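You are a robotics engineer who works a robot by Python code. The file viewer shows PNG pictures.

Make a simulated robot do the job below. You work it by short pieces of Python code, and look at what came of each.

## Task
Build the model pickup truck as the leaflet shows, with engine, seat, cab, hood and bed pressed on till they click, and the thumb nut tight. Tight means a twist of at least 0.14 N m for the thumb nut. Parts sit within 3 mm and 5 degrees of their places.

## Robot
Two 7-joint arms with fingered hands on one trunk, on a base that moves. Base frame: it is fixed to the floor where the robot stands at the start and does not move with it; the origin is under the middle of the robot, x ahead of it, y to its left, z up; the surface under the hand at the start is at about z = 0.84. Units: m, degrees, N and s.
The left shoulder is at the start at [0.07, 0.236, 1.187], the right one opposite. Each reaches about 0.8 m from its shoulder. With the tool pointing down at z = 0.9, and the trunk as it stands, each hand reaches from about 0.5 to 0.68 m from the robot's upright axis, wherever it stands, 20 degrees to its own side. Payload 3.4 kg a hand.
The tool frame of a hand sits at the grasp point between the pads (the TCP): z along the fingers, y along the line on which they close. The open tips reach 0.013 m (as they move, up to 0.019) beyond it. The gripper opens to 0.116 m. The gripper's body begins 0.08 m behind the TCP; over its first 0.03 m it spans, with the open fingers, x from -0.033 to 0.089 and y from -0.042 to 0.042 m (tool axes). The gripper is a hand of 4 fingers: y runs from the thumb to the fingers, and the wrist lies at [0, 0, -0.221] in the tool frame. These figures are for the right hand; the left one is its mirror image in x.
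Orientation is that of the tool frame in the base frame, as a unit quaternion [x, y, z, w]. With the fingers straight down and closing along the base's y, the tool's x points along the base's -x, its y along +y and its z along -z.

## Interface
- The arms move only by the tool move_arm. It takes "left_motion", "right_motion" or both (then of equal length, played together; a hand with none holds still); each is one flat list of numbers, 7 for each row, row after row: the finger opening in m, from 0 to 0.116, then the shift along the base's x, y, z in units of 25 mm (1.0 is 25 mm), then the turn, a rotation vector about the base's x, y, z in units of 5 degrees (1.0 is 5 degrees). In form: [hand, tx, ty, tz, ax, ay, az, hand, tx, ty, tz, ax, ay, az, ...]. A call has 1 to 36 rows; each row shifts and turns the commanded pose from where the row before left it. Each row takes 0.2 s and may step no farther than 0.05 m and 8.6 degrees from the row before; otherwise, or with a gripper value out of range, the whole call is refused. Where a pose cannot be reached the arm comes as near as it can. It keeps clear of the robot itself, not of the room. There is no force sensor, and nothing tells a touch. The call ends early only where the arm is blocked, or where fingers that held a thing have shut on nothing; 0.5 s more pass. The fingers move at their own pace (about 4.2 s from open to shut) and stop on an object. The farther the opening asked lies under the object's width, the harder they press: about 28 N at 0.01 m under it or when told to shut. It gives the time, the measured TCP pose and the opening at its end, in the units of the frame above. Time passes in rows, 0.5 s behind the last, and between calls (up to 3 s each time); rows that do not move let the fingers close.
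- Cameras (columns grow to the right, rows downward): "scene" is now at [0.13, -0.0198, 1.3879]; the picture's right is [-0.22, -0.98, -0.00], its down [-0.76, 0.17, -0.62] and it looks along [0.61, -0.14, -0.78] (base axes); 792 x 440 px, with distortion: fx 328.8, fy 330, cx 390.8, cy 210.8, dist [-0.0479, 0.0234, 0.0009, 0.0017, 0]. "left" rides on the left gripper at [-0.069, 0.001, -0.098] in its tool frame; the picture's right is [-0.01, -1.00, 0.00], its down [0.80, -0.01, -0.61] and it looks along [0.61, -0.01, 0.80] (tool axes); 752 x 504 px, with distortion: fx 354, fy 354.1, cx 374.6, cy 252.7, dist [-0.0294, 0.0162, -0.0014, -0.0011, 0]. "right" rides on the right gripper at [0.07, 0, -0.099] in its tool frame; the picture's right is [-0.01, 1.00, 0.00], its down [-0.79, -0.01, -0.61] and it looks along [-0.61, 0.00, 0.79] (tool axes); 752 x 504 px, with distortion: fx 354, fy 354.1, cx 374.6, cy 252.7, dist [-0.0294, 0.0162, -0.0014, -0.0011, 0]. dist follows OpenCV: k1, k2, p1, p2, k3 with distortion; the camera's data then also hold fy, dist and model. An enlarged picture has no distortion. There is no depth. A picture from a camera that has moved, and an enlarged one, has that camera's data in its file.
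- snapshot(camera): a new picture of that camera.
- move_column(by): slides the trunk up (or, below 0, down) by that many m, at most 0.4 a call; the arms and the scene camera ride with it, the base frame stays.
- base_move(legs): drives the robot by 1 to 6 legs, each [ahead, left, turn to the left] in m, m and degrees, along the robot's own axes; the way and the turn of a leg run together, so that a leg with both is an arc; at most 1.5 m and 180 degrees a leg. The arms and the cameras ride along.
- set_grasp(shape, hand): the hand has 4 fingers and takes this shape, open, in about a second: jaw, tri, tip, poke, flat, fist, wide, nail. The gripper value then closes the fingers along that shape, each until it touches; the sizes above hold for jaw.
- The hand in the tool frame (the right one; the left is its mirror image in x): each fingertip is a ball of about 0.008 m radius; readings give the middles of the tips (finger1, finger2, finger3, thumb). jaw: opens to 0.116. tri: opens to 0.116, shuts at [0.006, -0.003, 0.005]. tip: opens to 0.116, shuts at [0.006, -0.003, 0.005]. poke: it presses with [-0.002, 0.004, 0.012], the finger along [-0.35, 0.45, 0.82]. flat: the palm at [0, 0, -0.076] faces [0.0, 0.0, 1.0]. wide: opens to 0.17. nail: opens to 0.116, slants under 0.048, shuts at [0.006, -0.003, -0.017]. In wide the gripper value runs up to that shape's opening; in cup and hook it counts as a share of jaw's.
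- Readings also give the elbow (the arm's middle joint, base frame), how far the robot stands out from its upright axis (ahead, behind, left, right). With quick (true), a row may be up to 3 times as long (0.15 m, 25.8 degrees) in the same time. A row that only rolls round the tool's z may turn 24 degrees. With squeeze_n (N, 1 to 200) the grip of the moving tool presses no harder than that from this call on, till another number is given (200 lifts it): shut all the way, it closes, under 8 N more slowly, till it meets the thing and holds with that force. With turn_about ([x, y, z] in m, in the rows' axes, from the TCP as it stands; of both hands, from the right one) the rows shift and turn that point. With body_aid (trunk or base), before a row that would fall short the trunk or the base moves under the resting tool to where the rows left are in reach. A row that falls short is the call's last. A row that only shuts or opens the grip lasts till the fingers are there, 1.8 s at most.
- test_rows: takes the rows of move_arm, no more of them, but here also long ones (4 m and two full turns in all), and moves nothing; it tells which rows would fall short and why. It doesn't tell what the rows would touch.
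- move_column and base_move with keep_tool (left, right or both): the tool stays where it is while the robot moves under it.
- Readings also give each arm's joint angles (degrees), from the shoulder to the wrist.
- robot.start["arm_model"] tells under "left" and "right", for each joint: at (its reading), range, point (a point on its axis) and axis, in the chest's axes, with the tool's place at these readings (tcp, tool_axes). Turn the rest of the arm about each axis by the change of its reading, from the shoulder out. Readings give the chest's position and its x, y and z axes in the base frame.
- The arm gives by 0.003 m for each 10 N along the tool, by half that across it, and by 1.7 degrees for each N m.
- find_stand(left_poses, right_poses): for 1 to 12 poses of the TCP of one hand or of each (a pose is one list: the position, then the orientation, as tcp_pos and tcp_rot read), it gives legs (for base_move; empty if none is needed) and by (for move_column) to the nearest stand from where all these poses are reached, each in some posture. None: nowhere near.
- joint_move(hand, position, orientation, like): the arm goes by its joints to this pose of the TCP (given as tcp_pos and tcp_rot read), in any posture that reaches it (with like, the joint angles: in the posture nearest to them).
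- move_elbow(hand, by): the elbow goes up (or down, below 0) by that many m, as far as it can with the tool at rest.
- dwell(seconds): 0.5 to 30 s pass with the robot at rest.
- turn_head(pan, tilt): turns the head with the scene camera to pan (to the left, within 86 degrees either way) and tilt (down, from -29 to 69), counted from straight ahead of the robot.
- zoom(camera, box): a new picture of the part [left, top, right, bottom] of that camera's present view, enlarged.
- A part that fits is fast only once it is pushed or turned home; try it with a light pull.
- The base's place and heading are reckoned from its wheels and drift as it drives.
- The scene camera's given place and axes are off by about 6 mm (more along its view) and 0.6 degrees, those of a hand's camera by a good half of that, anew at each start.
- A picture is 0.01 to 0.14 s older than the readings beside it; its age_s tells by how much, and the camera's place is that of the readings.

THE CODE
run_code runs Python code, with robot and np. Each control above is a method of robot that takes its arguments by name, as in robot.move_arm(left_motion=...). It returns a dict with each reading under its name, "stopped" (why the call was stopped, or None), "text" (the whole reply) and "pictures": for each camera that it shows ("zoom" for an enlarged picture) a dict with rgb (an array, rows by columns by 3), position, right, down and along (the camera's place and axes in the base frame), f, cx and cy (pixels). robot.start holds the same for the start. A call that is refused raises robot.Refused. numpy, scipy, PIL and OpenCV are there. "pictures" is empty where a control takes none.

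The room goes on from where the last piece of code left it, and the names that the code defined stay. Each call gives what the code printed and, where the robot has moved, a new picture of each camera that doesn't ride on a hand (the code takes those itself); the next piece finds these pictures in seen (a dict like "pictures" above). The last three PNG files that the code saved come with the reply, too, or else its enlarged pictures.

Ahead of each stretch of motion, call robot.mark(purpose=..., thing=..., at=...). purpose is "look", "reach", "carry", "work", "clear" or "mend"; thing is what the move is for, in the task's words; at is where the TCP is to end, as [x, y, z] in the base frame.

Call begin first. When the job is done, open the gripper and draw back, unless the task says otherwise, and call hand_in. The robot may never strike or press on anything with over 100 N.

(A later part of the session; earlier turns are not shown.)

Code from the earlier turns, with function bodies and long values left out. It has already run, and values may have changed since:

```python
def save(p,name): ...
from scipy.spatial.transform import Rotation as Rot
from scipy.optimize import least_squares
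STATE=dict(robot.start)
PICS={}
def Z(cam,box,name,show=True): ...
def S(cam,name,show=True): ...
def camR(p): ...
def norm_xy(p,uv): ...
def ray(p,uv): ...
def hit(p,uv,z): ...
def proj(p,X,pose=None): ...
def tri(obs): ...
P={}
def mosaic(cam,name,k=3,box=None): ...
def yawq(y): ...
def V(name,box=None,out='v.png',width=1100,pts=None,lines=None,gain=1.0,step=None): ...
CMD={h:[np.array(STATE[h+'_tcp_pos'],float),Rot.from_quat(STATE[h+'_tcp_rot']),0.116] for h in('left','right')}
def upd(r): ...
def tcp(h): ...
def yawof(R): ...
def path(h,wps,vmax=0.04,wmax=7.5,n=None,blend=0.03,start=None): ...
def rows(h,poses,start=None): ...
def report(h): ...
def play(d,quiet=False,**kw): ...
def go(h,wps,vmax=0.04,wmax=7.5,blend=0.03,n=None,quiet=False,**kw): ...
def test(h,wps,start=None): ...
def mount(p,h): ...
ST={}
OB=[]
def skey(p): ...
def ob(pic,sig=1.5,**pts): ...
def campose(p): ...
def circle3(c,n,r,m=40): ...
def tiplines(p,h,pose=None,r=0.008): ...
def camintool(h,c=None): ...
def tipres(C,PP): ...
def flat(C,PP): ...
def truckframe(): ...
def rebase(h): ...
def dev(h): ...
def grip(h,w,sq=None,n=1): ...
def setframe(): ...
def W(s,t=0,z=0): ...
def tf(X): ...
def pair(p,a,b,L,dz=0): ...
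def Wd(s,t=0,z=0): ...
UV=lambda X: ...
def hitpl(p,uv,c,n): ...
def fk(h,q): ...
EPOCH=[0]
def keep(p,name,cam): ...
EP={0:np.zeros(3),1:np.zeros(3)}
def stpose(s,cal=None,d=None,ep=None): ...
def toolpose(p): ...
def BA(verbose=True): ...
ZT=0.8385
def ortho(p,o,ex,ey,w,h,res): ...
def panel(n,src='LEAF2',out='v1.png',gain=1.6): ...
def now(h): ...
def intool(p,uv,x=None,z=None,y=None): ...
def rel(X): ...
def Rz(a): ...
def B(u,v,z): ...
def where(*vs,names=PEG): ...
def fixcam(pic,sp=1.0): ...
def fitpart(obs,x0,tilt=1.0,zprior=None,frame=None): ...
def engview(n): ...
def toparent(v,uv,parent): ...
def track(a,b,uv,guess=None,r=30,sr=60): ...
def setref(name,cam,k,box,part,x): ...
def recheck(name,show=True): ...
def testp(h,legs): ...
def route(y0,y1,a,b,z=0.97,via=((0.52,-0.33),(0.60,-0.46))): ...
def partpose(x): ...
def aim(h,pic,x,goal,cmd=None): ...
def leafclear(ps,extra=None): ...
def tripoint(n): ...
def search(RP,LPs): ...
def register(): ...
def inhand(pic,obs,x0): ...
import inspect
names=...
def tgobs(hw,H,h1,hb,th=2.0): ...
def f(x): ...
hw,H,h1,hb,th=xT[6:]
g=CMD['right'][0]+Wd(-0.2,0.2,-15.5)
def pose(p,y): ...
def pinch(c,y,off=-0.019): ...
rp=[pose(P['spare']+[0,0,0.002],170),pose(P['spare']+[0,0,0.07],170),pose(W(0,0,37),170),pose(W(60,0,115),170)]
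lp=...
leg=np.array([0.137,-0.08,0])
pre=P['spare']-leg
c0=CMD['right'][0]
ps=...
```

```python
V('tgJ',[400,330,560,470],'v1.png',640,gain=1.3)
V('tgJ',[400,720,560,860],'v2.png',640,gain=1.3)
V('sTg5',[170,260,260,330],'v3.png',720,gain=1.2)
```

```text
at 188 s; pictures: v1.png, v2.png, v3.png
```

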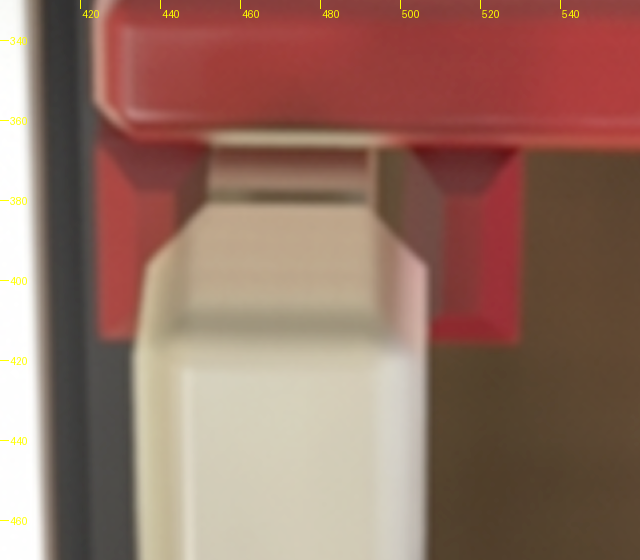

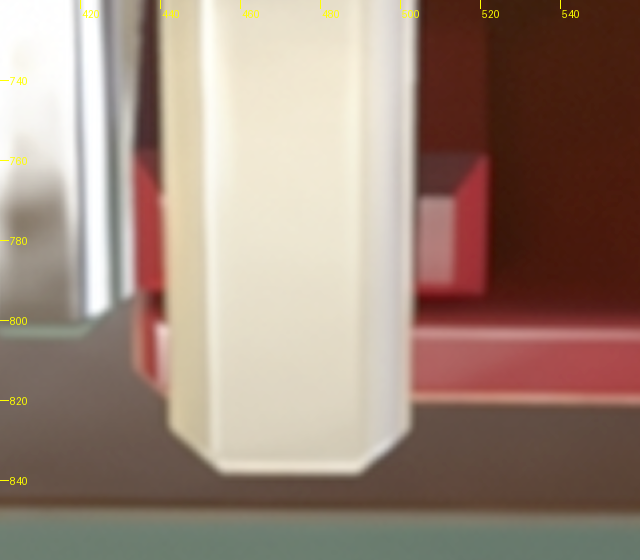

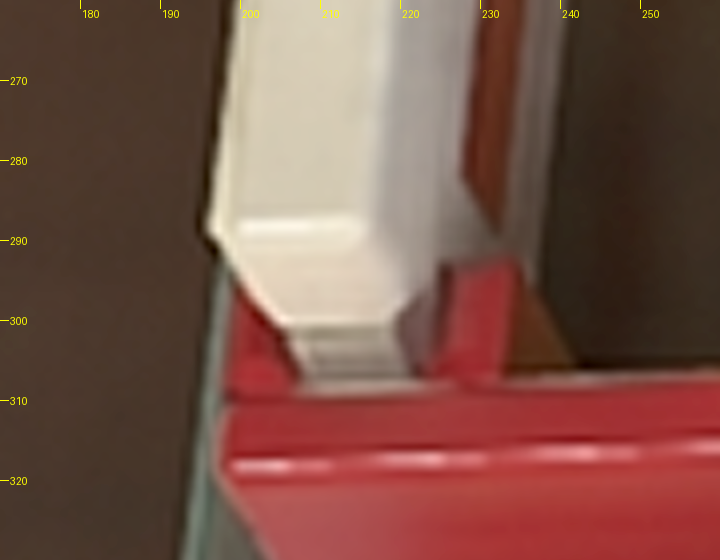

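```python
ob('v1',sig=2,rRearF=(98,340),fFrontF=(520,343)); ob('v2',sig=2,rRearN=(135,150),fFrontN=(488,155)); fixcam('tgJ')
ob('v3',sig=4,fFrontN=(518,259)); fixcam('sTg5')
xJ=fitpart([('v1',(-th,hw,h1),(208,190)),('v1',(th,hw,h1),(372,191)),('v1',(0,hb,H),(282,366)),('v2',(0,-hb,H),(290,473)),('v3',(0,-hb,H),(302,218))],[-39.8,0,6,0,0,0])
assert xJ[2]<7.6
robot.mark(purpose='reach',thing='spare wheel',at=list(map(float,P['spare'])))
ps=path('right',[(W(20,0,115),None,0.046),(W(300,30,115),None,None),(pre+[0,0.03,0.03],yawq(170),None),(pre,yawq(170),None)],0.042,7.5,blend=0.03)
play({'right':ps})
```

```text
cam fix [-0.04  1.87 -0.49] [ 0.03 -0.   -0.  ] max res 1.6 tool [-35.8  -1.9  81.5]
cam fix [0.04 0.22 0.06] [ 0.02 -0.    0.01] max res 0.1 tool 
part [-40.19  -0.36   6.86  -1.17   0.12   0.03] +- [0.14 0.13 0.1  0.19 0.26 0.06] res px [ 4.5  5.  -4.5  4.9  0.  -1.8  4.9 -8.5 -6.6 -4.3]
right tcp [ 0.477  -0.7312  0.9153] yaw -189.76 err mm [-0.8 -0.1  0.3] deg [-0.1   0.12  0.24] w 0.0453 stopped None t 192.6
at 193 s; pictures: scene
```

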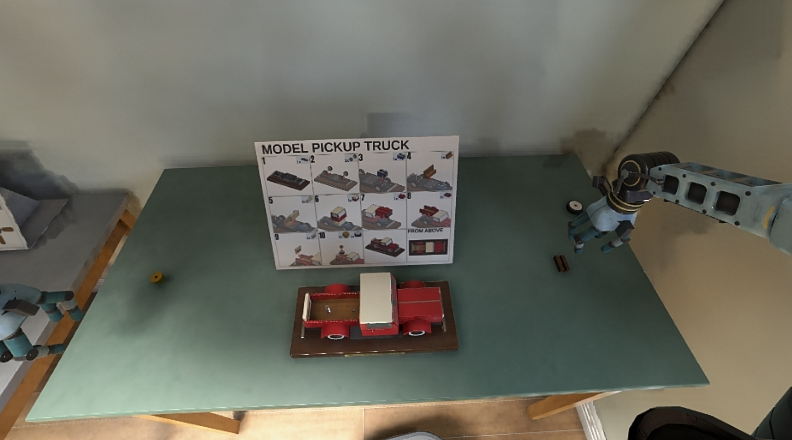

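```python
print(UV(np.array(STATE['right_elbow'])+leg), UV(np.array(STATE['left_elbow'])+leg), STATE['stands out'])
mosaic('scene','leafZ',6,[268,222,460,272]); V('leafZ',None,'v1.png',1400)
print({n:np.round(P[n],3).tolist() for n in ['stud','bed','wNF','wNR','p9BL','p9TL','p11BL','p12BL','p12BR','nut','spare']})
mosaic('scene','floorZ',2,[100,340,700,440]); V('floorZ',None,'v2.png',1200)
```

```text
[ 0.475 -0.687  1.285] [0.31  0.275 1.313] [0.534, 0.263, 0.63, 0.605]
{'stud': [0.452, -0.135, 0.92], 'bed': [0.444, -0.184, 0.894], 'wNF': [0.374, -0.269, 0.887], 'wNR': [0.391, -0.169, 0.887], 'p9BL': [0.603, -0.027, 0.852], 'p9TL': [0.646, -0.034, 0.926], 'p11BL': [0.568, -0.225, 0.85], 'p12BL': [0.55, -0.324, 0.85], 'p12BR': [0.532, -0.422, 0.851], 'nut': [0.633, 0.256, 0.86], 'spare': [0.615, -0.811, 0.855]}
at 193 s; pictures: v1.png, v2.png
```

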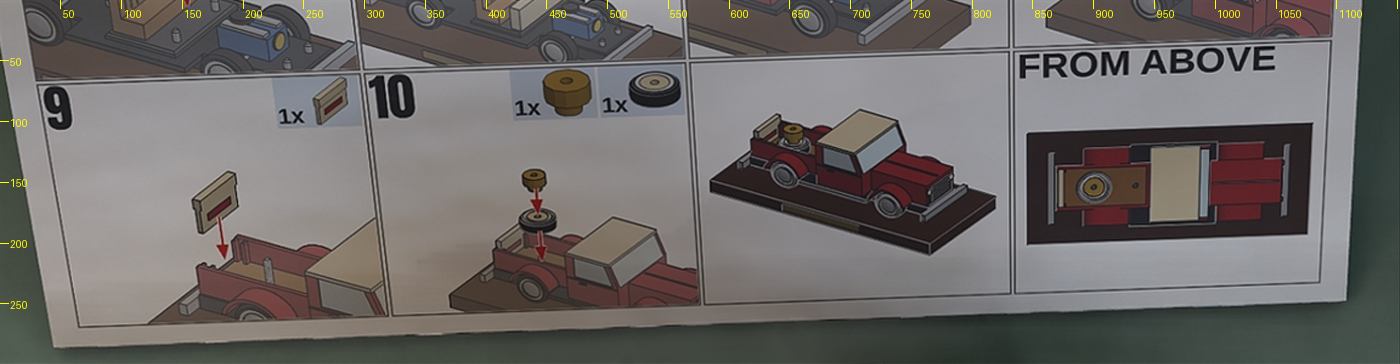

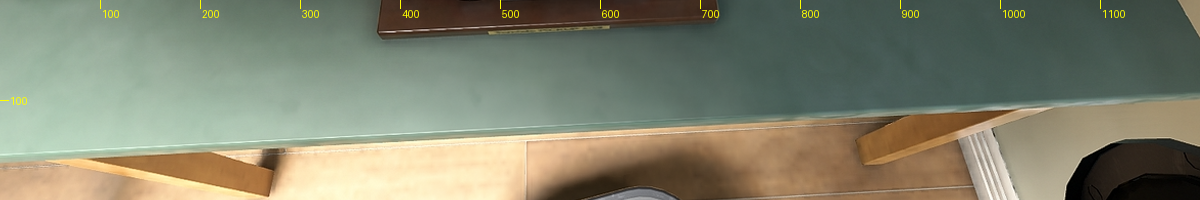

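```python
robot.mark(purpose='reach',thing='spare wheel',at=list(map(float,P['spare'])))
r=upd(robot.base_move(legs=[[0.137,-0.08,0]])); print(r['text'])
EPOCH[0]=3; EP[3]=np.zeros(3)
r=upd(robot.turn_head(pan=15,tilt=69)); print(r['stopped'])
rebase('right'); rebase('left')
mosaic('right','spA',3,[200,0,560,300]); V('spA',None,'v1.png',900,gain=1.3,pts=[proj(PICS['spA'],P['spare'])])
mosaic('left','nutA',3,[200,0,560,300]); V('nutA',None,'v2.png',900,gain=1.3,pts=[proj(PICS['nutA'],P['nut'])])
```

```text
time_s: 195.0
left_tcp_pos: [0.6312, 0.259, 0.961]
left_tcp_rot: [-0.64, 0.768, -0.001, 0.001]
left_gripper_width: 0.0401
left_shape: tri
left_fingertips: [[-0.0188, 0.0283, 0.0051], [0.019, 0.0271, 0.0054], [0.0195, -0.0292, 0.0039], [-0.0182, -0.0283, 0.0042]]
left_joint angles: [82.0, 72.6, -109.0, 70.3, -82.8, 63.8, -13.7]
left_elbow: [0.3533, 0.2143, 1.3102]
right_tcp_pos: [0.6156, -0.8105, 0.9153]
right_tcp_rot: [0.996, -0.085, -0.001, 0.001]
right_gripper_width: 0.0453
right_shape: jaw
right_fingertips: [[0.0193, 0.0307, 0.0056], [-0.0185, 0.0301, 0.0049], [-0.019, -0.0313, 0.0051], [0.0187, -0.0309, 0.0053]]
right_joint angles: [66.5, 70.9, -97.0, 66.9, -85.4, 60.1, -85.1]
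right_elbow: [0.351, -0.7589, 1.2864]
trunk travel left (down, up): [-0.843, 0.097]
robot x, y, heading: [0.176, -0.2757, -0.3]
stands out: [0.535, 0.263, 0.63, 0.604]
chest position: [0.1812, -0.2734, 1.3366]
chest axes: [[1.0, -0.0015, -0.0026], [0.0015, 1.0, 0.0], [0.0026, 0.0, 1.0]]
head pan, tilt: [-12.8, 51.4]
None
right rebase by [137.87 -79.98   0.47] [-0.11 -0.03  0.26]
left rebase by [139.11 -82.12   1.07] [-0.08 -0.25 -0.26]
at 196 s; pictures: scene, v1.png, v2.png
```

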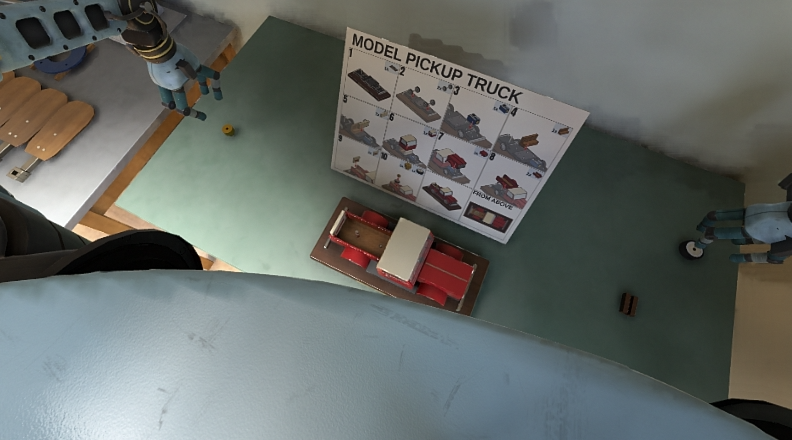

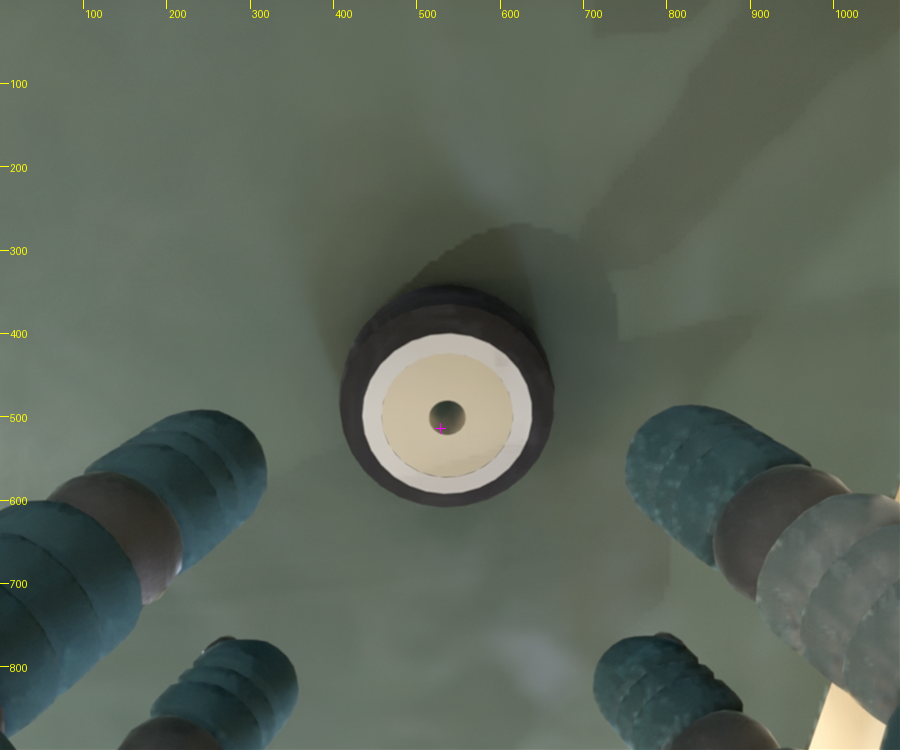

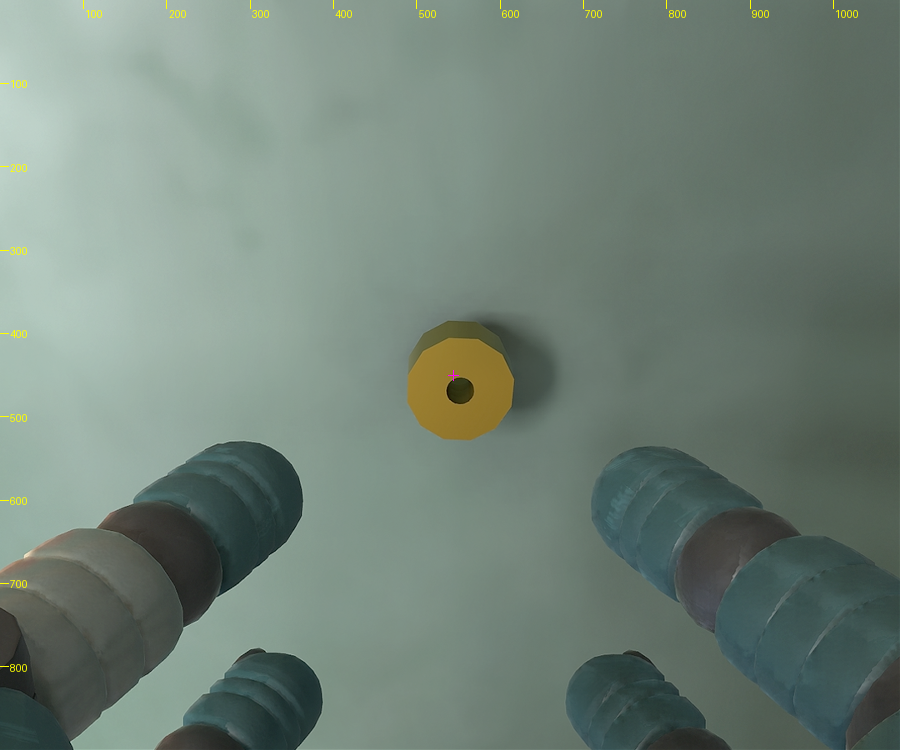

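```python
mosaic('scene','sD',6,[300,150,520,310])
nm=['stud','bed','rbN','rbF','p9BL','p11BL','p12BL','p12BR','fFrontN','fFrontF']
V('sD',None,'v1.png',1320,gain=1.3,pts=[proj(PICS['sD'],P[n]) for n in nm])
for n in nm: print(n,np.round(proj(PICS['v1'],P[n])))
mosaic('right','spB',6,[320,100,440,220]); V('spB',None,'v2.png',900,gain=1.6)
mosaic('left','nutB',6,[344,115,424,195]); V('nutB',None,'v3.png',900,gain=1.5)
```

```text
stud [308. 460.]
bed [445. 541.]
rbN [124. 542.]
rbF [248. 320.]
p9BL [186. 100.]
p11BL [640. 296.]
p12BL [884. 401.]
p12BR [1135.  510.]
fFrontN [192. 479.]
fFrontF [251. 373.]
at 196 s; pictures: v1.png, v2.png, v3.png
```

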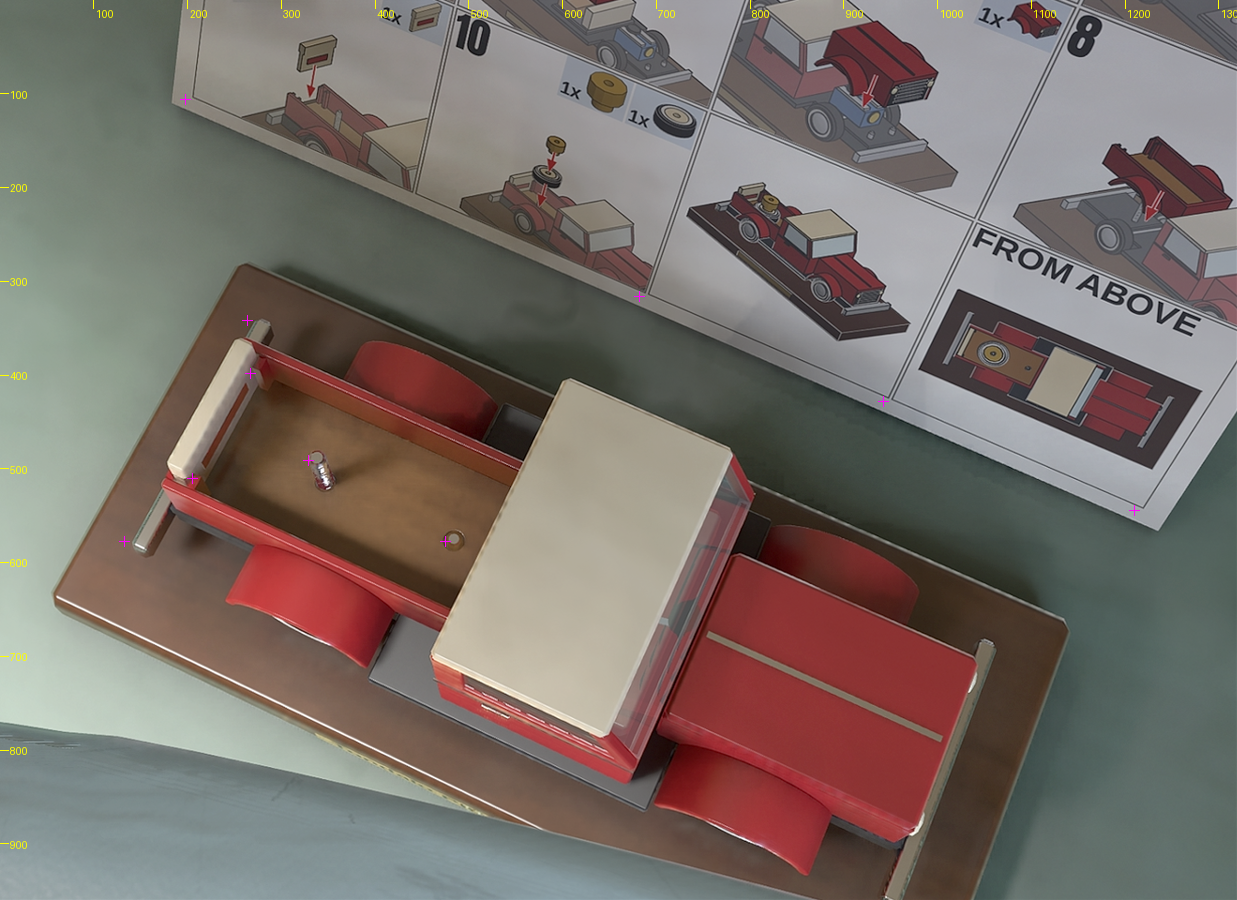

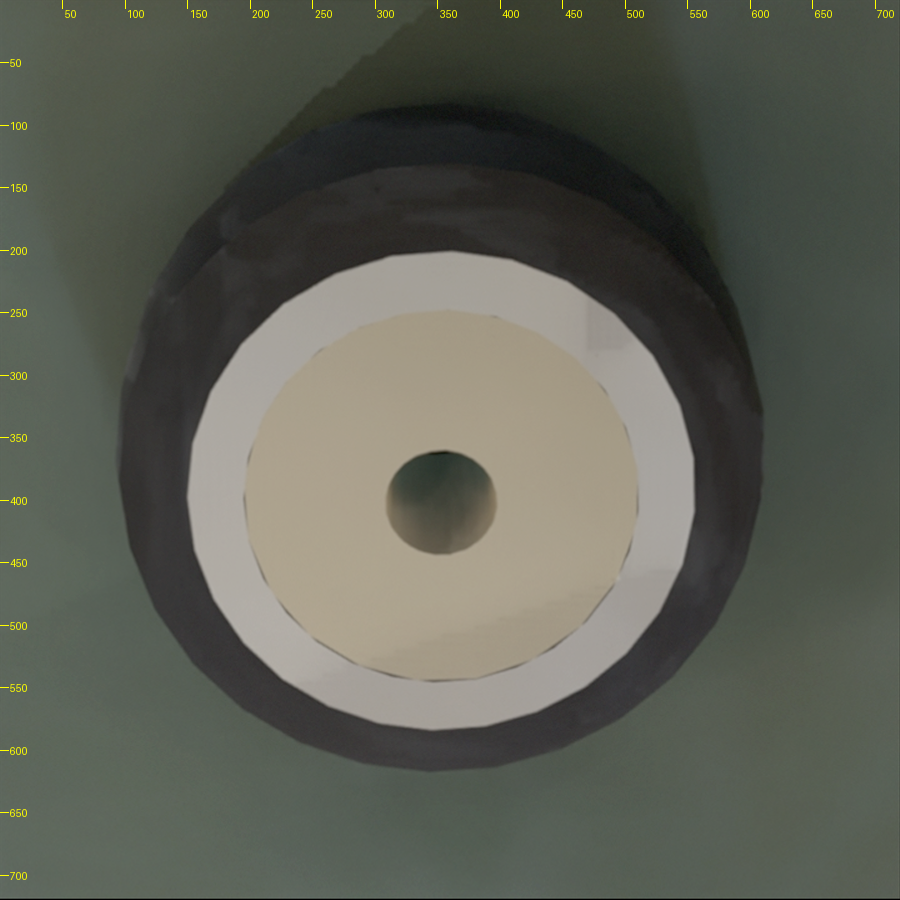

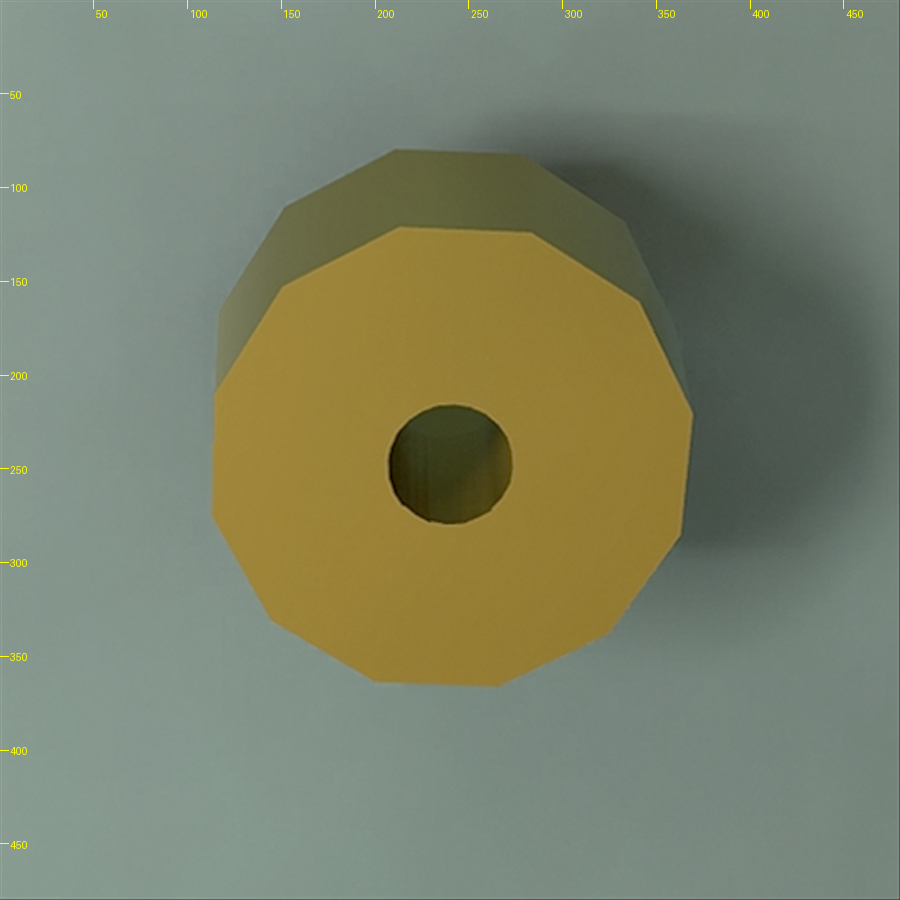

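```python
ob('v1',sig=1.5,stud=(317,457),bed=(453.5,538),p9BL=(193,97),p11BL=(648,294),p12BL=(891,399),p12BR=(1142,507))
register(); fixcam('sD')
PICS['spV']=PICS['v2']; PICS['nutV']=PICS['v3']
def circ(pic,uvs,z):
    X=np.array([hit(PICS[pic],uv,z)[:2] for uv in uvs]); A=np.c_[2*X,np.ones(len(X))]; s=np.linalg.lstsq(A,(X**2).sum(1),rcond=None)[0]
    r=np.sqrt(s[2]+s[:2]@s[:2]); return np.r_[s[:2],z],r,np.round((np.linalg.norm(X-s[:2],axis=1)-r)*1e3,2)
t,Q=toolpose('spB'); print(t)
white=[(187,497),(192,443),(211,391),(241,344),(283,303),(334,274),(390,256),(452,251),(512,259),(568,281),(615,313),(654,356),(680,405),(694,459),(694,513),(655,615),(586,688),(487,726),(432,730),(378,723),(283,680),(214,601)]
hole=[(386,503),(441,451),(497,503),(441,555)]
top=[(440,164),(375,169),(535,174),(225,246),(430,771),(500,767),(302,743),(193,662),(130,545),(118,470),(715,626),(748,563),(762,495)]
bot=[(440,103),(370,110),(510,108),(290,143),(610,145),(200,213)]
for z in (0.853,0.855,0.857):
    for nm_,u in (('white',white),('hole',hole),('top',top)):
        c,r_,e=circ('spV',u,z); print(z,nm_,rel(c),round(2e3*r_,2),np.abs(e).max())
c,r_,e=circ('spV',bot,ZT); print('bot',rel(c),2e3*r_,e); print(rel(hit(PICS['spV'],(440,103),ZT)))
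t,Q=toolpose('nutB'); print(t)
ntop=[(401,227),(531,233),(639,301),(693,414),(681,535),(612,632),(499,686),(375,681),(271,619),(212,515),(215,394),(282,287)]
nbot=[(396,149),(524,154),(626,221),(285,207),(219,315)]
for z in (0.858,0.860,0.862):
    c,r_,e=circ('nutV',ntop,z); print(z,rel(c),c,round(2e3*r_,2),e)
for z in (0.844,0.846,0.848):
    c,r_,e=circ('nutV',nbot,z); print('knob bottom',z,rel(c),round(2e3*r_,2),e, rel(hit(PICS['nutV'],nbot[0],z)),rel(hit(PICS['nutV'],ntop[0],0.86)))
c,r_,e=circ('nutV',[(388,464),(451,404),(513,464),(451,524)],0.86); print('hole',rel(c),2e3*r_)
print('hole bottom edge',rel(hit(PICS['nutV'],(447,437),ZT)),rel(hit(PICS['nutV'],(451,524),0.86)))
```

```text
shift [ 1.7846 -2.4753 -0.0317] res mm [ 0.  -0.   0.  -0.1  0.   0.1 -0.2 -0.1 -0.  -0.2  0.1  0.2]
{'o': array([ 0.4541, -0.1373,  0.887 ]), 'yaw': np.float64(-99.93296096359786)}
cam fix [0.01 0.01 0.02] [-0.  0. -0.] max res 0.4 tool 
[ 0.6161 -0.8116  0.9155]
0.853 white [-0.1  1.  62.5] 32.57 0.14
0.853 hole [-0.1  1.  62.5] 7.1 0.01
0.853 top [ 0.9  1.  62.5] 41.01 0.13
0.855 white [ 0.8  0.9 60.5] 32.16 0.14
0.855 hole [ 0.8  1.  60.5] 7.01 0.01
0.855 top [ 1.7  1.  60.5] 40.5 0.13
0.857 white [ 1.7  0.9 58.5] 31.76 0.14
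0.857 hole [ 1.7  0.9 58.5] 6.92 0.01
0.857 top [ 2.6  1.  58.5] 39.98 0.13
bot [-1.3  1.3 77. ] 43.87479625864363 [-0.04  0.08  0.01 -0.07 -0.    0.02]
[20.6  1.2 77.1]
[0.6305 0.2587 0.9609]
0.858 [  6.3  -4.5 103. ] [0.6342 0.2516 0.858 ] 26.37 [-0.03 -0.04  0.02 -0.01  0.02  0.04 -0.02 -0.03 -0.02  0.01  0.02  0.04]
0.86 [  5.4  -4.4 101. ] [0.6343 0.2524 0.86  ] 26.11 [-0.03 -0.04  0.02 -0.01  0.02  0.04 -0.02 -0.03 -0.02  0.01  0.02  0.04]
0.862 [ 4.6 -4.4 99. ] [0.6344 0.2533 0.862 ] 25.86 [-0.03 -0.04  0.02 -0.01  0.02  0.04 -0.02 -0.03 -0.02  0.01  0.02  0.04]
knob bottom 0.844 [  7.   -4.5 117. ] 26.67 [-0.02  0.01 -0.    0.01 -0.  ] [ -6.   -1.5 117. ] [ -7.3  -1.6 101. ]
knob bottom 0.846 [  6.2  -4.5 115. ] 26.42 [-0.02  0.01 -0.    0.01 -0.  ] [ -6.7  -1.5 115. ] [ -7.3  -1.6 101. ]
knob bottom 0.848 [  5.4  -4.4 113. ] 26.18 [-0.02  0.01 -0.    0.01 -0.  ] [ -7.3  -1.4 112.9] [ -7.3  -1.6 101. ]
hole [  5.4  -4.4 101. ] 6.65696032160687
hole bottom edge [ 12.5  -4.8 122.5] [  8.8  -4.5 101. ]
at 196 s; pictures: none, as the robot has not moved
```

```python
t,Q=toolpose('spB'); c,_,_=circ('spV',white,0.8555); P['spare']=c
goal=CMD['right'][0]+(np.r_[c[:2],0.859]-t)
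robot.mark(purpose='reach',thing='spare wheel',at=list(map(float,goal)))
go('right',[(goal+[0,0,0.025],yawq(170),0.038),(goal,yawq(170),0.038)],vmax=0.016,blend=0.01)
dev('right')
mosaic('right','spC',4,[250,140,510,380]); t,Q=toolpose('spC'); print(t,STATE['right_fingertips'])
V('spC',None,'v1.png',1040,gain=1.6)
```

```text
right tcp [ 0.6162 -0.8134  0.8593] yaw -189.76 err mm [-0.4 -1.1  0.4] deg [-0.1   0.12  0.24] w 0.0391 stopped None t 198.0
right at [ 0.6166 -0.8132  0.8595] dev mm [ 0.07 -0.93  0.57] deg [-0.04  0.    0.26]
[ 0.617  -0.8131  0.8597] [[0.0188, 0.0264, 0.0044], [-0.0191, 0.0267, 0.0039], [-0.0186, -0.0271, 0.0035], [0.0191, -0.0272, 0.0035]]
at 198 s; pictures: scene, v1.png
```

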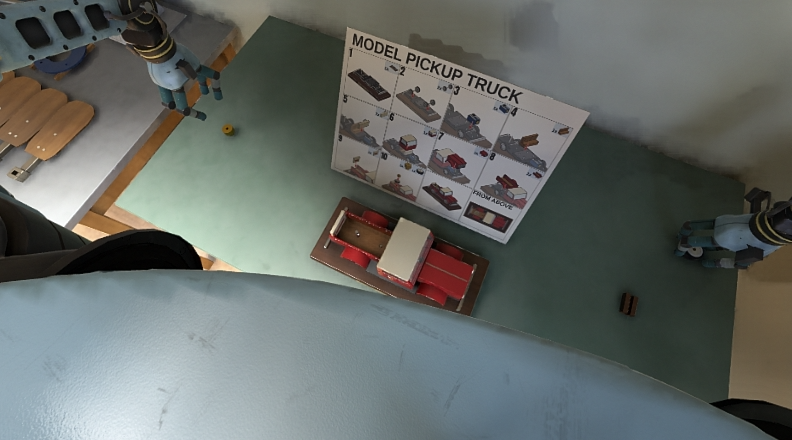

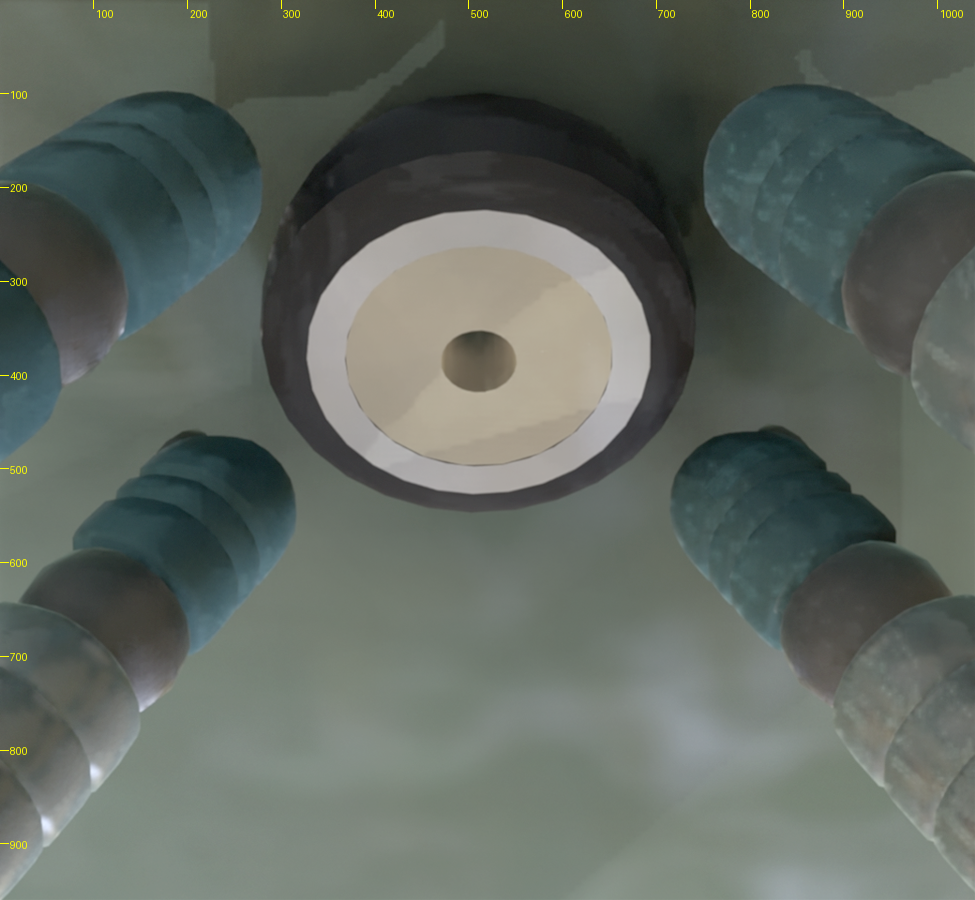

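```python
PICS['spV2']=PICS['v1']
import cv2
def edgepts(pic,c,r0,z,n=72,w=0.0012,sign=1):
    # subpixel radial edge search round a level circle
    p=PICS[pic]; g=cv2.GaussianBlur(p['rgb'].astype(np.float32).mean(2),(0,0),1.0); from scipy.ndimage import map_coordinates
    out=[]
    for a in np.linspace(0,2*np.pi,n,endpoint=False):
        rs=np.linspace(r0-w,r0+w,81); uv=np.array([proj(p,np.r_[c[:2]+r*np.array([np.cos(a),np.sin(a)]),z]) for r in rs[[0,-1]]]); uv=uv[0]+np.linspace(0,1,81)[:,None]*(uv[1]-uv[0])
        v=map_coordinates(g,[uv[:,1],uv[:,0]],order=1); d=-sign*np.gradient(v); i=np.argmax(d); m=(abs(np.arange(81)-i)<8)&(d>0.5*d[i]); out.append((uv[m]*d[m,None]).sum(0)/d[m].sum())
    return np.array(out)
w2=[(307,355),(480,210),(650,350),(478,494)]
c2,r2,_=circ('spV2',w2,0.8555); eB=edgepts('spV',P['spare'],0.016,0.8555); eC=edgepts('spV2',c2,r2,0.8555)
for z in (0.853,0.854,0.855,0.856,0.857):
    a=circ('spV',eB,z); b=circ('spV2',eC,z); k_=circ('spV2',[(485,151),(262,330),(696,320),(478,512)],z); k0=circ('spV',top,z)
    print(z,round(a[1]*2e3,2),round(b[1]*2e3,2),(b[0]-a[0])*1e3,rel(b[0]),'black',round(k0[1]*2e3,2),round(k_[1]*2e3,2),rel(k_[0]))
print([rel(hit(PICS['spV2'],(483,93),z)) for z in (ZT,ZT+.002,ZT+0.004)])
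```

```text
0.853 32.42 32.74 [-0.6719 -0.0189  0.    ] [-1.9 -0.1  6.7] black 41.01 41.01 [-0.3 -0.   6.7]
0.854 32.21 32.43 [-0.4218 -0.0688  0.    ] [-1.2 -0.1  5.7] black 40.75 40.61 [ 0.3 -0.   5.7]
0.855 32.01 32.11 [-0.1716 -0.1187  0.    ] [-0.5 -0.1  4.7] black 40.5 40.22 [ 1.  -0.   4.7]
0.856 31.81 31.8 [ 0.0785 -0.1686  0.    ] [ 0.2 -0.1  3.7] black 40.24 39.83 [ 1.7 -0.   3.7]
0.857 31.61 31.49 [ 0.3287 -0.2186  0.    ] [ 0.9 -0.1  2.7] black 39.98 39.43 [ 2.4 -0.   2.7]
[array([19.1,  0.6, 21.2]), array([20. ,  0.6, 19.2]), array([20.8,  0.6, 17.2])]
at 198 s; pictures: none, as the robot has not moved
```

```python
g=CMD['right'][0]+[0,0,-0.0032]
play({'right':[(g,CMD['right'][1],0.030)]},squeeze_n=8)
grip('right',0.012,8)
mosaic('right','spD',4,[250,140,510,380]); V('spD',None,'v2.png',700,gain=1.6)
print(STATE['right_gripper_width'])
```

```text
right tcp [ 0.6169 -0.8128  0.8565] yaw -189.76 err mm [ 0.3 -0.5  0.8] deg [-0.1   0.12  0.24] w 0.0304 stopped None t 198.9
right tcp [ 0.6168 -0.813   0.8564] yaw -189.76 err mm [ 0.2 -0.7  0.7] deg [-0.1   0.12  0.24] w 0.0217 stopped None t 200.0
[[0.0187, 0.0175, 0.0037], [-0.0184, 0.0188, 0.0041], [-0.0187, -0.0171, 0.004], [0.0188, -0.0182, 0.0044]]
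0.0217
at 200 s; pictures: scene, v2.png
```

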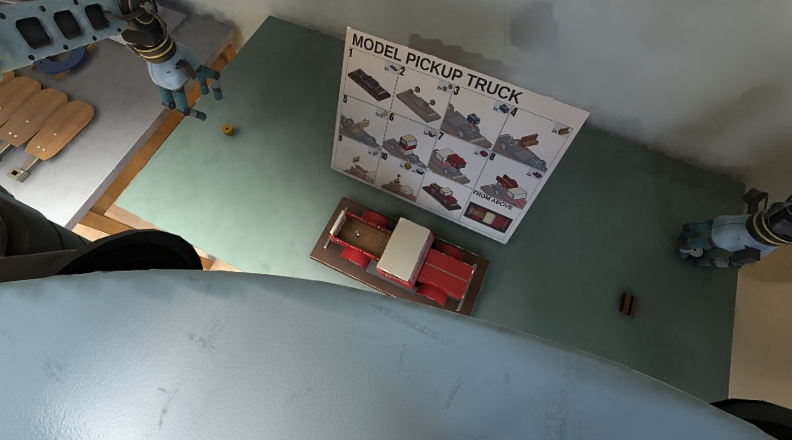

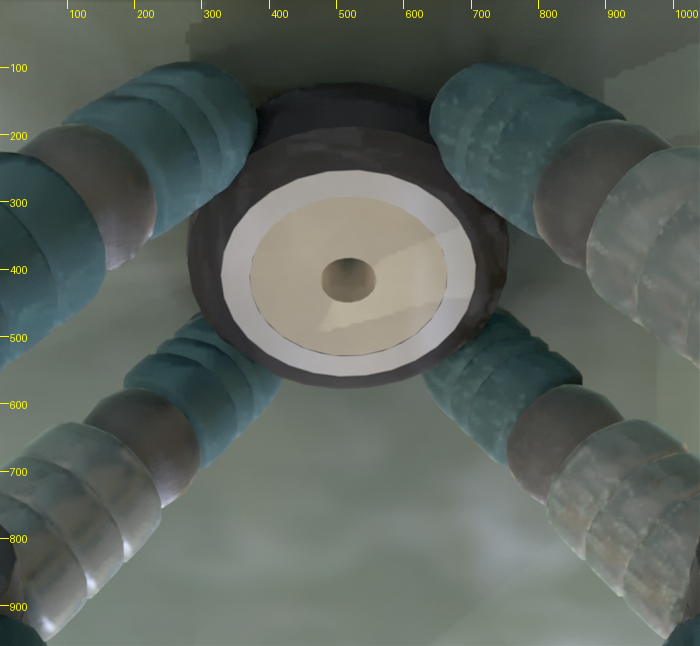

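```python
c0=CMD['right'][0]; print(tf(c0))
wps=[(c0+[0,0,0.05],None,None),(W(400,105,80),None,None),(W(230,55,110),None,None),(W(40,0,112),None,None),(W(0,0,100),None,None),(W(0,0,72),None,None)]
ps=path('right',wps,0.038,7.5,blend=0.04)
print(len(ps), leafclear(ps))
print(robot.test_rows(right_motion=rows('right',ps))['text'][:600])
print([round(float(np.linalg.norm(q[0]+[0,0,.221]-[0.249,-0.511,1.337])),3) for q in ps])
print(np.array([tf(q[0]) for q in ps]))
```

```text
[636.9 276.5 -31.3]
23 [290. 284. 259. 228. 198. 169. 139. 110.  82.  62.  55.  65.  69.  81.  93. 104. 115. 125. 135. 145. 146. 139. 132.]
every row is in reach
right fingertips at the last pose, as now bent (base frame): [[0.469, -0.159, 0.955], [0.432, -0.153, 0.955], [0.438, -0.118, 0.955], [0.476, -0.123, 0.955]]
[0.535, 0.52, 0.491, 0.459, 0.427, 0.396, 0.367, 0.339, 0.312, 0.29, 0.277, 0.271, 0.271, 0.276, 0.286, 0.302, 0.322, 0.344, 0.37, 0.397, 0.43, 0.449, 0.454]
[[636.9 276.5 -16.4]
 [633.8 274.3  10.3]
 [611.6 258.2  25.3]
 [582.1 236.9  32.9]
 [552.6 215.5  40.5]
 [523.1 194.2  48.1]
 [493.7 172.8  55.8]
 [464.2 151.5  63.4]
 [434.7 130.1  71. ]
 [404.1 110.8  78.4]
 [370.9  96.6  85.1]
 [335.8  86.1  91.3]
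 [300.6  75.8  97.5]
 [265.4  65.4 103.7]
 [230.1  55.1 108.4]
 [194.5  44.7 110.4]
 [158.8  34.4 110.7]
 [123.1  24.  111.1]
 [ 87.3  13.7 111.5]
 [ 51.6   3.6 111.6]
 [ 15.9   0.  104.8]
 [  0.    0.   86.9]
 [  0.    0.   72. ]]
at 200 s; pictures: scene
```

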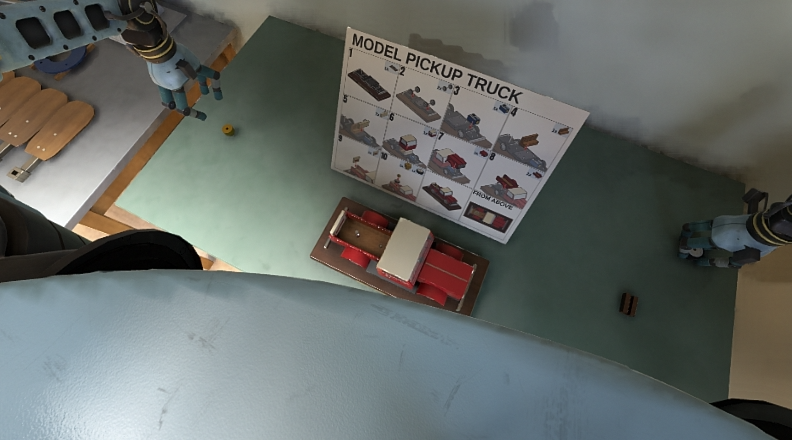

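```python
robot.mark(purpose='carry',thing='spare wheel',at=list(map(float,W(0,0,35))))
wps=[(c0+[0,0,0.05],None,None),(W(400,100,80),None,None),(W(230,50,110),None,None),(W(40,0,112),None,None),(W(0,0,105),None,None)]
ps=path('right',wps,0.036,7.5,blend=0.04)
ps=[(c0+[0,0,0.005],ps[0][1],ps[0][2])]+ps
play({'right':ps})
dev('right'); print(STATE['right_fingertips'],STATE['right_elbow'],STATE['right_joint angles'])
mosaic('right','spE',4,[220,40,540,320]); t,Q=toolpose('spE'); print(tf(t))
V('spE',None,'v1.png',1100,gain=1.4,pts=[proj(PICS['spE'],P[n]) for n in names])
```

```text
right tcp [ 0.4541 -0.137   0.9932] yaw -189.76 err mm [0.  0.3 1.2] deg [-0.1   0.12  0.24] w 0.021 stopped None t 206.2
right at [ 0.4539 -0.1377  0.9923] dev mm [-0.14 -0.39  0.3 ] deg [-0.13  0.02  0.24]
[[0.0188, 0.0183, 0.005], [-0.0184, 0.0188, 0.0041], [-0.0187, -0.0171, 0.004], [0.0175, -0.0187, 0.0041]] [0.49, -0.4413, 1.2226] [65.5, -8.6, -94.4, 92.7, -114.2, 90.6, 21.8]
[  1.1  -0.1 104.4]
at 206 s; pictures: scene, v1.png
```

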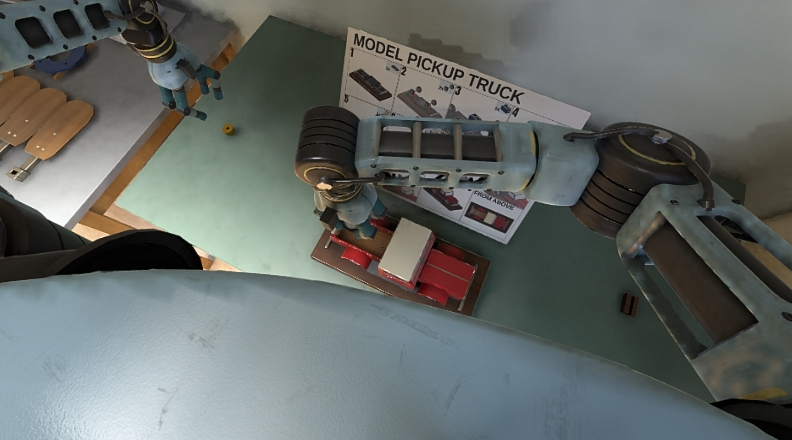

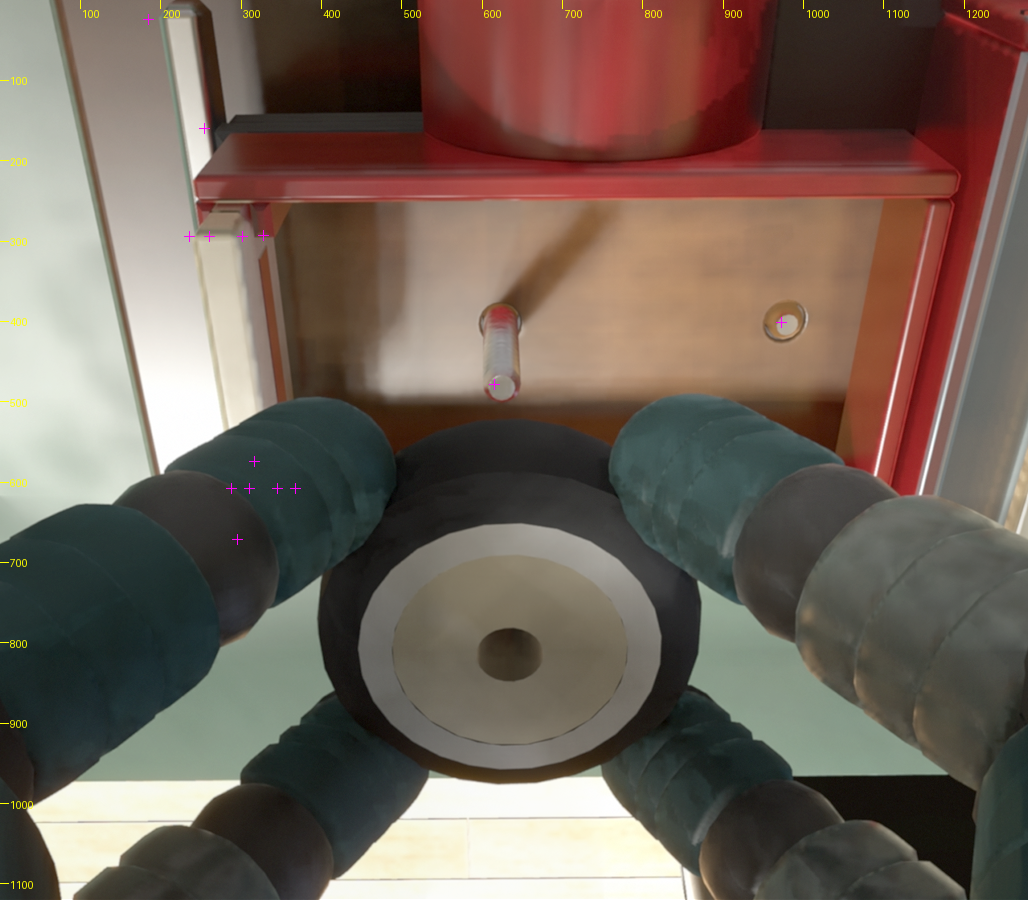

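```python
V('spE',[220,120,420,330],'v1.png',800,gain=1.5)
V('spE',[560,360,700,510],'v2.png',700,gain=1.2)
V('spE',[930,360,1030,440],'v3.png',600,gain=1.2)
def fitdisc(pic,uvs,r,x0,frame,extra=[]):
    p=PICS[pic]
    def f(x):
        c=frame(*x[:3]); R=Rot.from_euler('xy',x[3:5],degrees=True); n=frame(*(R.apply([0,0,1000.])))-frame(0,0,0); out=[]
        for uu,rr,dz in [(uvs,r,0)]+extra:
            cc=c+n*dz
            for uv in uu:
                o,d=ray(p,uv); X=o+d*((cc-o)@n)/(d@n); out.append((np.linalg.norm(X-cc)-rr)*1e3/0.05)
        return np.r_[out,x[3:5]/3]
    s=least_squares(f,np.array(x0,float)); print('disc',s.x.round(2),'+-',np.sqrt(np.diag(np.linalg.inv(s.jac.T@s.jac))).round(2),'rms mm',(s.fun[:-2].std()*0.05).round(3)); return s.x
def handframe(pic):
    t,Q=toolpose(pic); F=Q@np.diag([1,-1,-1]); return lambda s,t_,z:t+F@np.array([s,t_,z])/1e3
for pic in ('spD','spE'):
    fr=handframe(pic); c=fr(0,0,-0.5)
    for it in range(2):
        e=edgepts(pic,c,0.01592,c[2],w=0.002 if it==0 else 0.0008); c,r_,_=circ(pic,e,c[2])
    xw=fitdisc(pic,e,0.015925,[0,0,0,0,0],fr)
```

```text
disc [ 0.05 -0.42  0.64  0.32 -0.12] +- [0.04 0.01 0.06 0.08 0.08] rms mm 0.032
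disc [ 0.02 -0.16  0.37 -0.08 -0.09] +- [0.04 0.01 0.06 0.08 0.08] rms mm 0.03
at 206 s; pictures: v1.png, v2.png, v3.png
```

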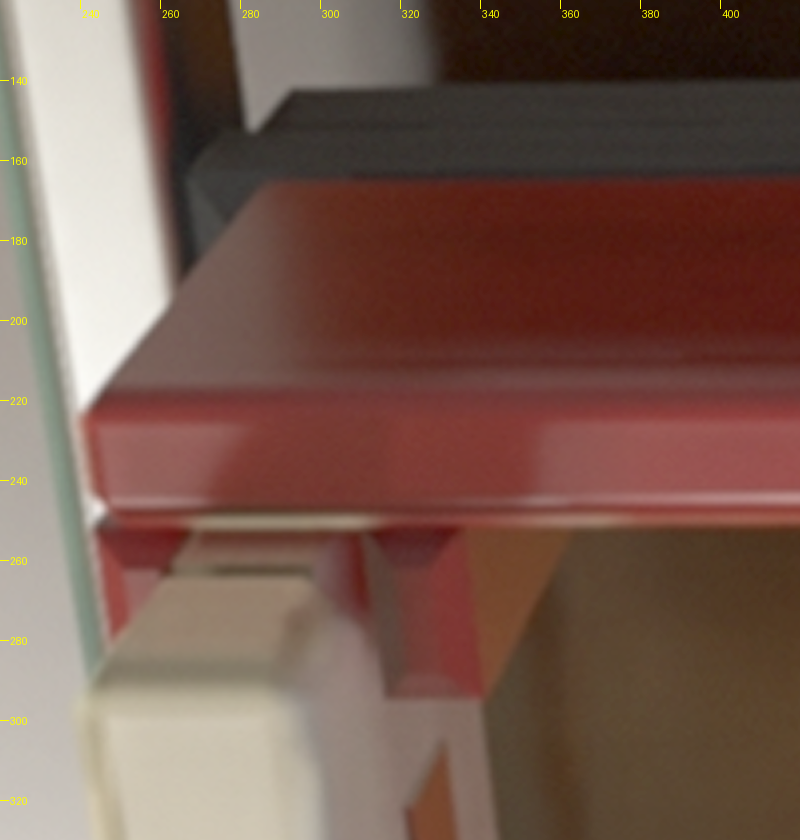

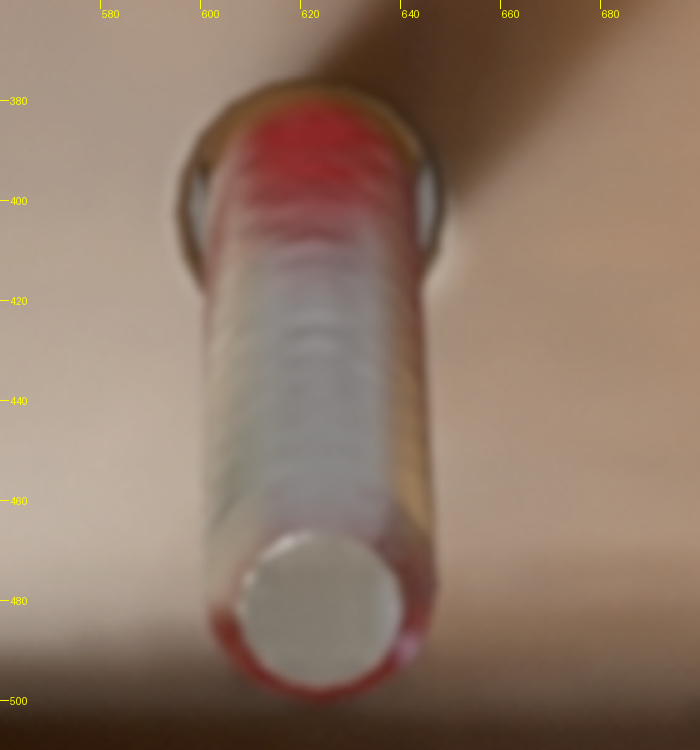

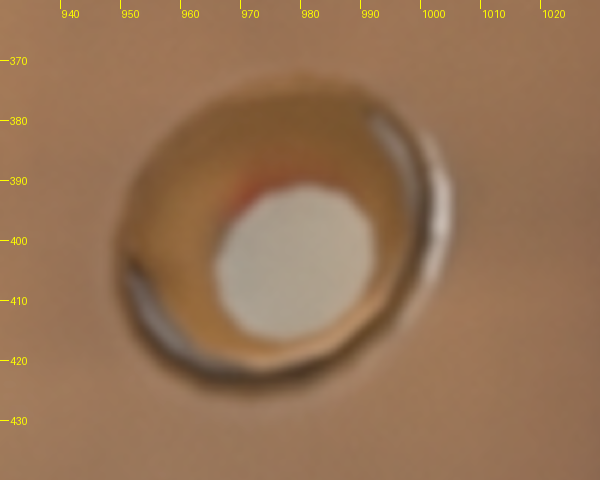

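```python
ob('v1',sig=3,fFrontF=(484,697),fRearF=(386,697)); ob('v2',sig=8,stud=(321,608)); ob('v3',sig=6,bed=(296,261))
fixcam('spE')
for n,v,uv in [('fFrontF','v1',(484,697)),('fRearF','v1',(386,697)),('stud','v2',(321,608)),('bed','v3',(296,261))]:
    print(n,tf(P[n]),tf(hit(PICS[v],uv,P[n][2])))
print('floor hole',tf(hit(PICS['v2'],(312,207),W(0,0,5.7)[2])), tf(hit(PICS['v3'],(278,236),W(0,0,5.7)[2])))
for o in OB:
    if o[0]=='stud':
        s=ST[o[1]]; c,R=stpose(s); d=R@np.r_[o[2:4],1]; X=c+d*(P['stud'][2]-c[2])/d[2]; print(s['epoch'],o[1][0] if isinstance(o[1],tuple) else o[1],tf(c),tf(X))
```

```text
cam fix [0.71 1.18 1.24] [ 0.04 -0.02  0.06] max res 1.7 tool [ -0.1   0.4 105.6]
fFrontF [-34.3  21.   27. ] [-34.3  21.   27. ]
fRearF [-37.3  21.   27.1] [-37.2  21.1  27.1]
stud [-0.2  0.  33.3] [-0.3 -0.4 33.3]
bed [49.7 -0.   7.5] [49.6 -0.2  7.5]
floor hole [-0.4 -0.1  5.7] [49.6 -0.2  5.7]
0 scene [ -59.5 -333.   500.7] [-0.5 -0.2 33.3]
0 left [-68.6  16.9 342.4] [ 0.1  0.  33.3]
0 left [-310.5  -73.5  201.5] [-0.7 -0.2 33.3]
0 left [-62.3  -2.  133. ] [-0.2  0.  33.3]
0 left [-63.5  -1.4 104.3] [-0.2 -0.1 33.3]
0 scene [ -61.5 -334.5  500.7] [-0.4  0.  33.3]
1 scene [ 231.4 -163.   501.2] [-0.5 -0.4 33.3]
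1 right [245.2   0.5 137.2] [-0.   0.  33.3]
1 right [ 80.6 -73.1 150.2] [-0.2  0.  33.3]
1 right [171.6   2.4 166.4] [-0.2 -0.3 33.3]
1 right [172.5   1.2 158. ] [-0.2 -0.1 33.3]
1 right [171.8   0.9 159. ] [-0.  -0.1 33.3]
2 left [-345.  -224.4  396.6] [-2.9 -0.4 33.3]
2 scene [ 118.2 -259.6  650.8] [ 0.2  0.5 33.3]
2 left [-69.2  -0.5 172.9] [-0.5  0.2 33.3]
2 left [-63.7  -0.7 169.8] [-0.4  0.1 33.3]
2 left [-62.9  -1.9 139. ] [-0.1 -0.  33.3]
2 left [-63.1  -1.2 134.4] [-0.1 -0.1 33.3]
2 left [-62.9  -0.8 134.6] [-0.1 -0.1 33.3]
2 right [-42.8  70.6 177.3] [-0.3 -0.4 33.3]
3 scene [ 142.3 -138.7  627.3] [-0.2 -0.  33.3]
3 right [ -0.9  71.1 203.2] [-0.3 -0.4 33.3]
at 206 s; pictures: none, as the robot has not moved
```

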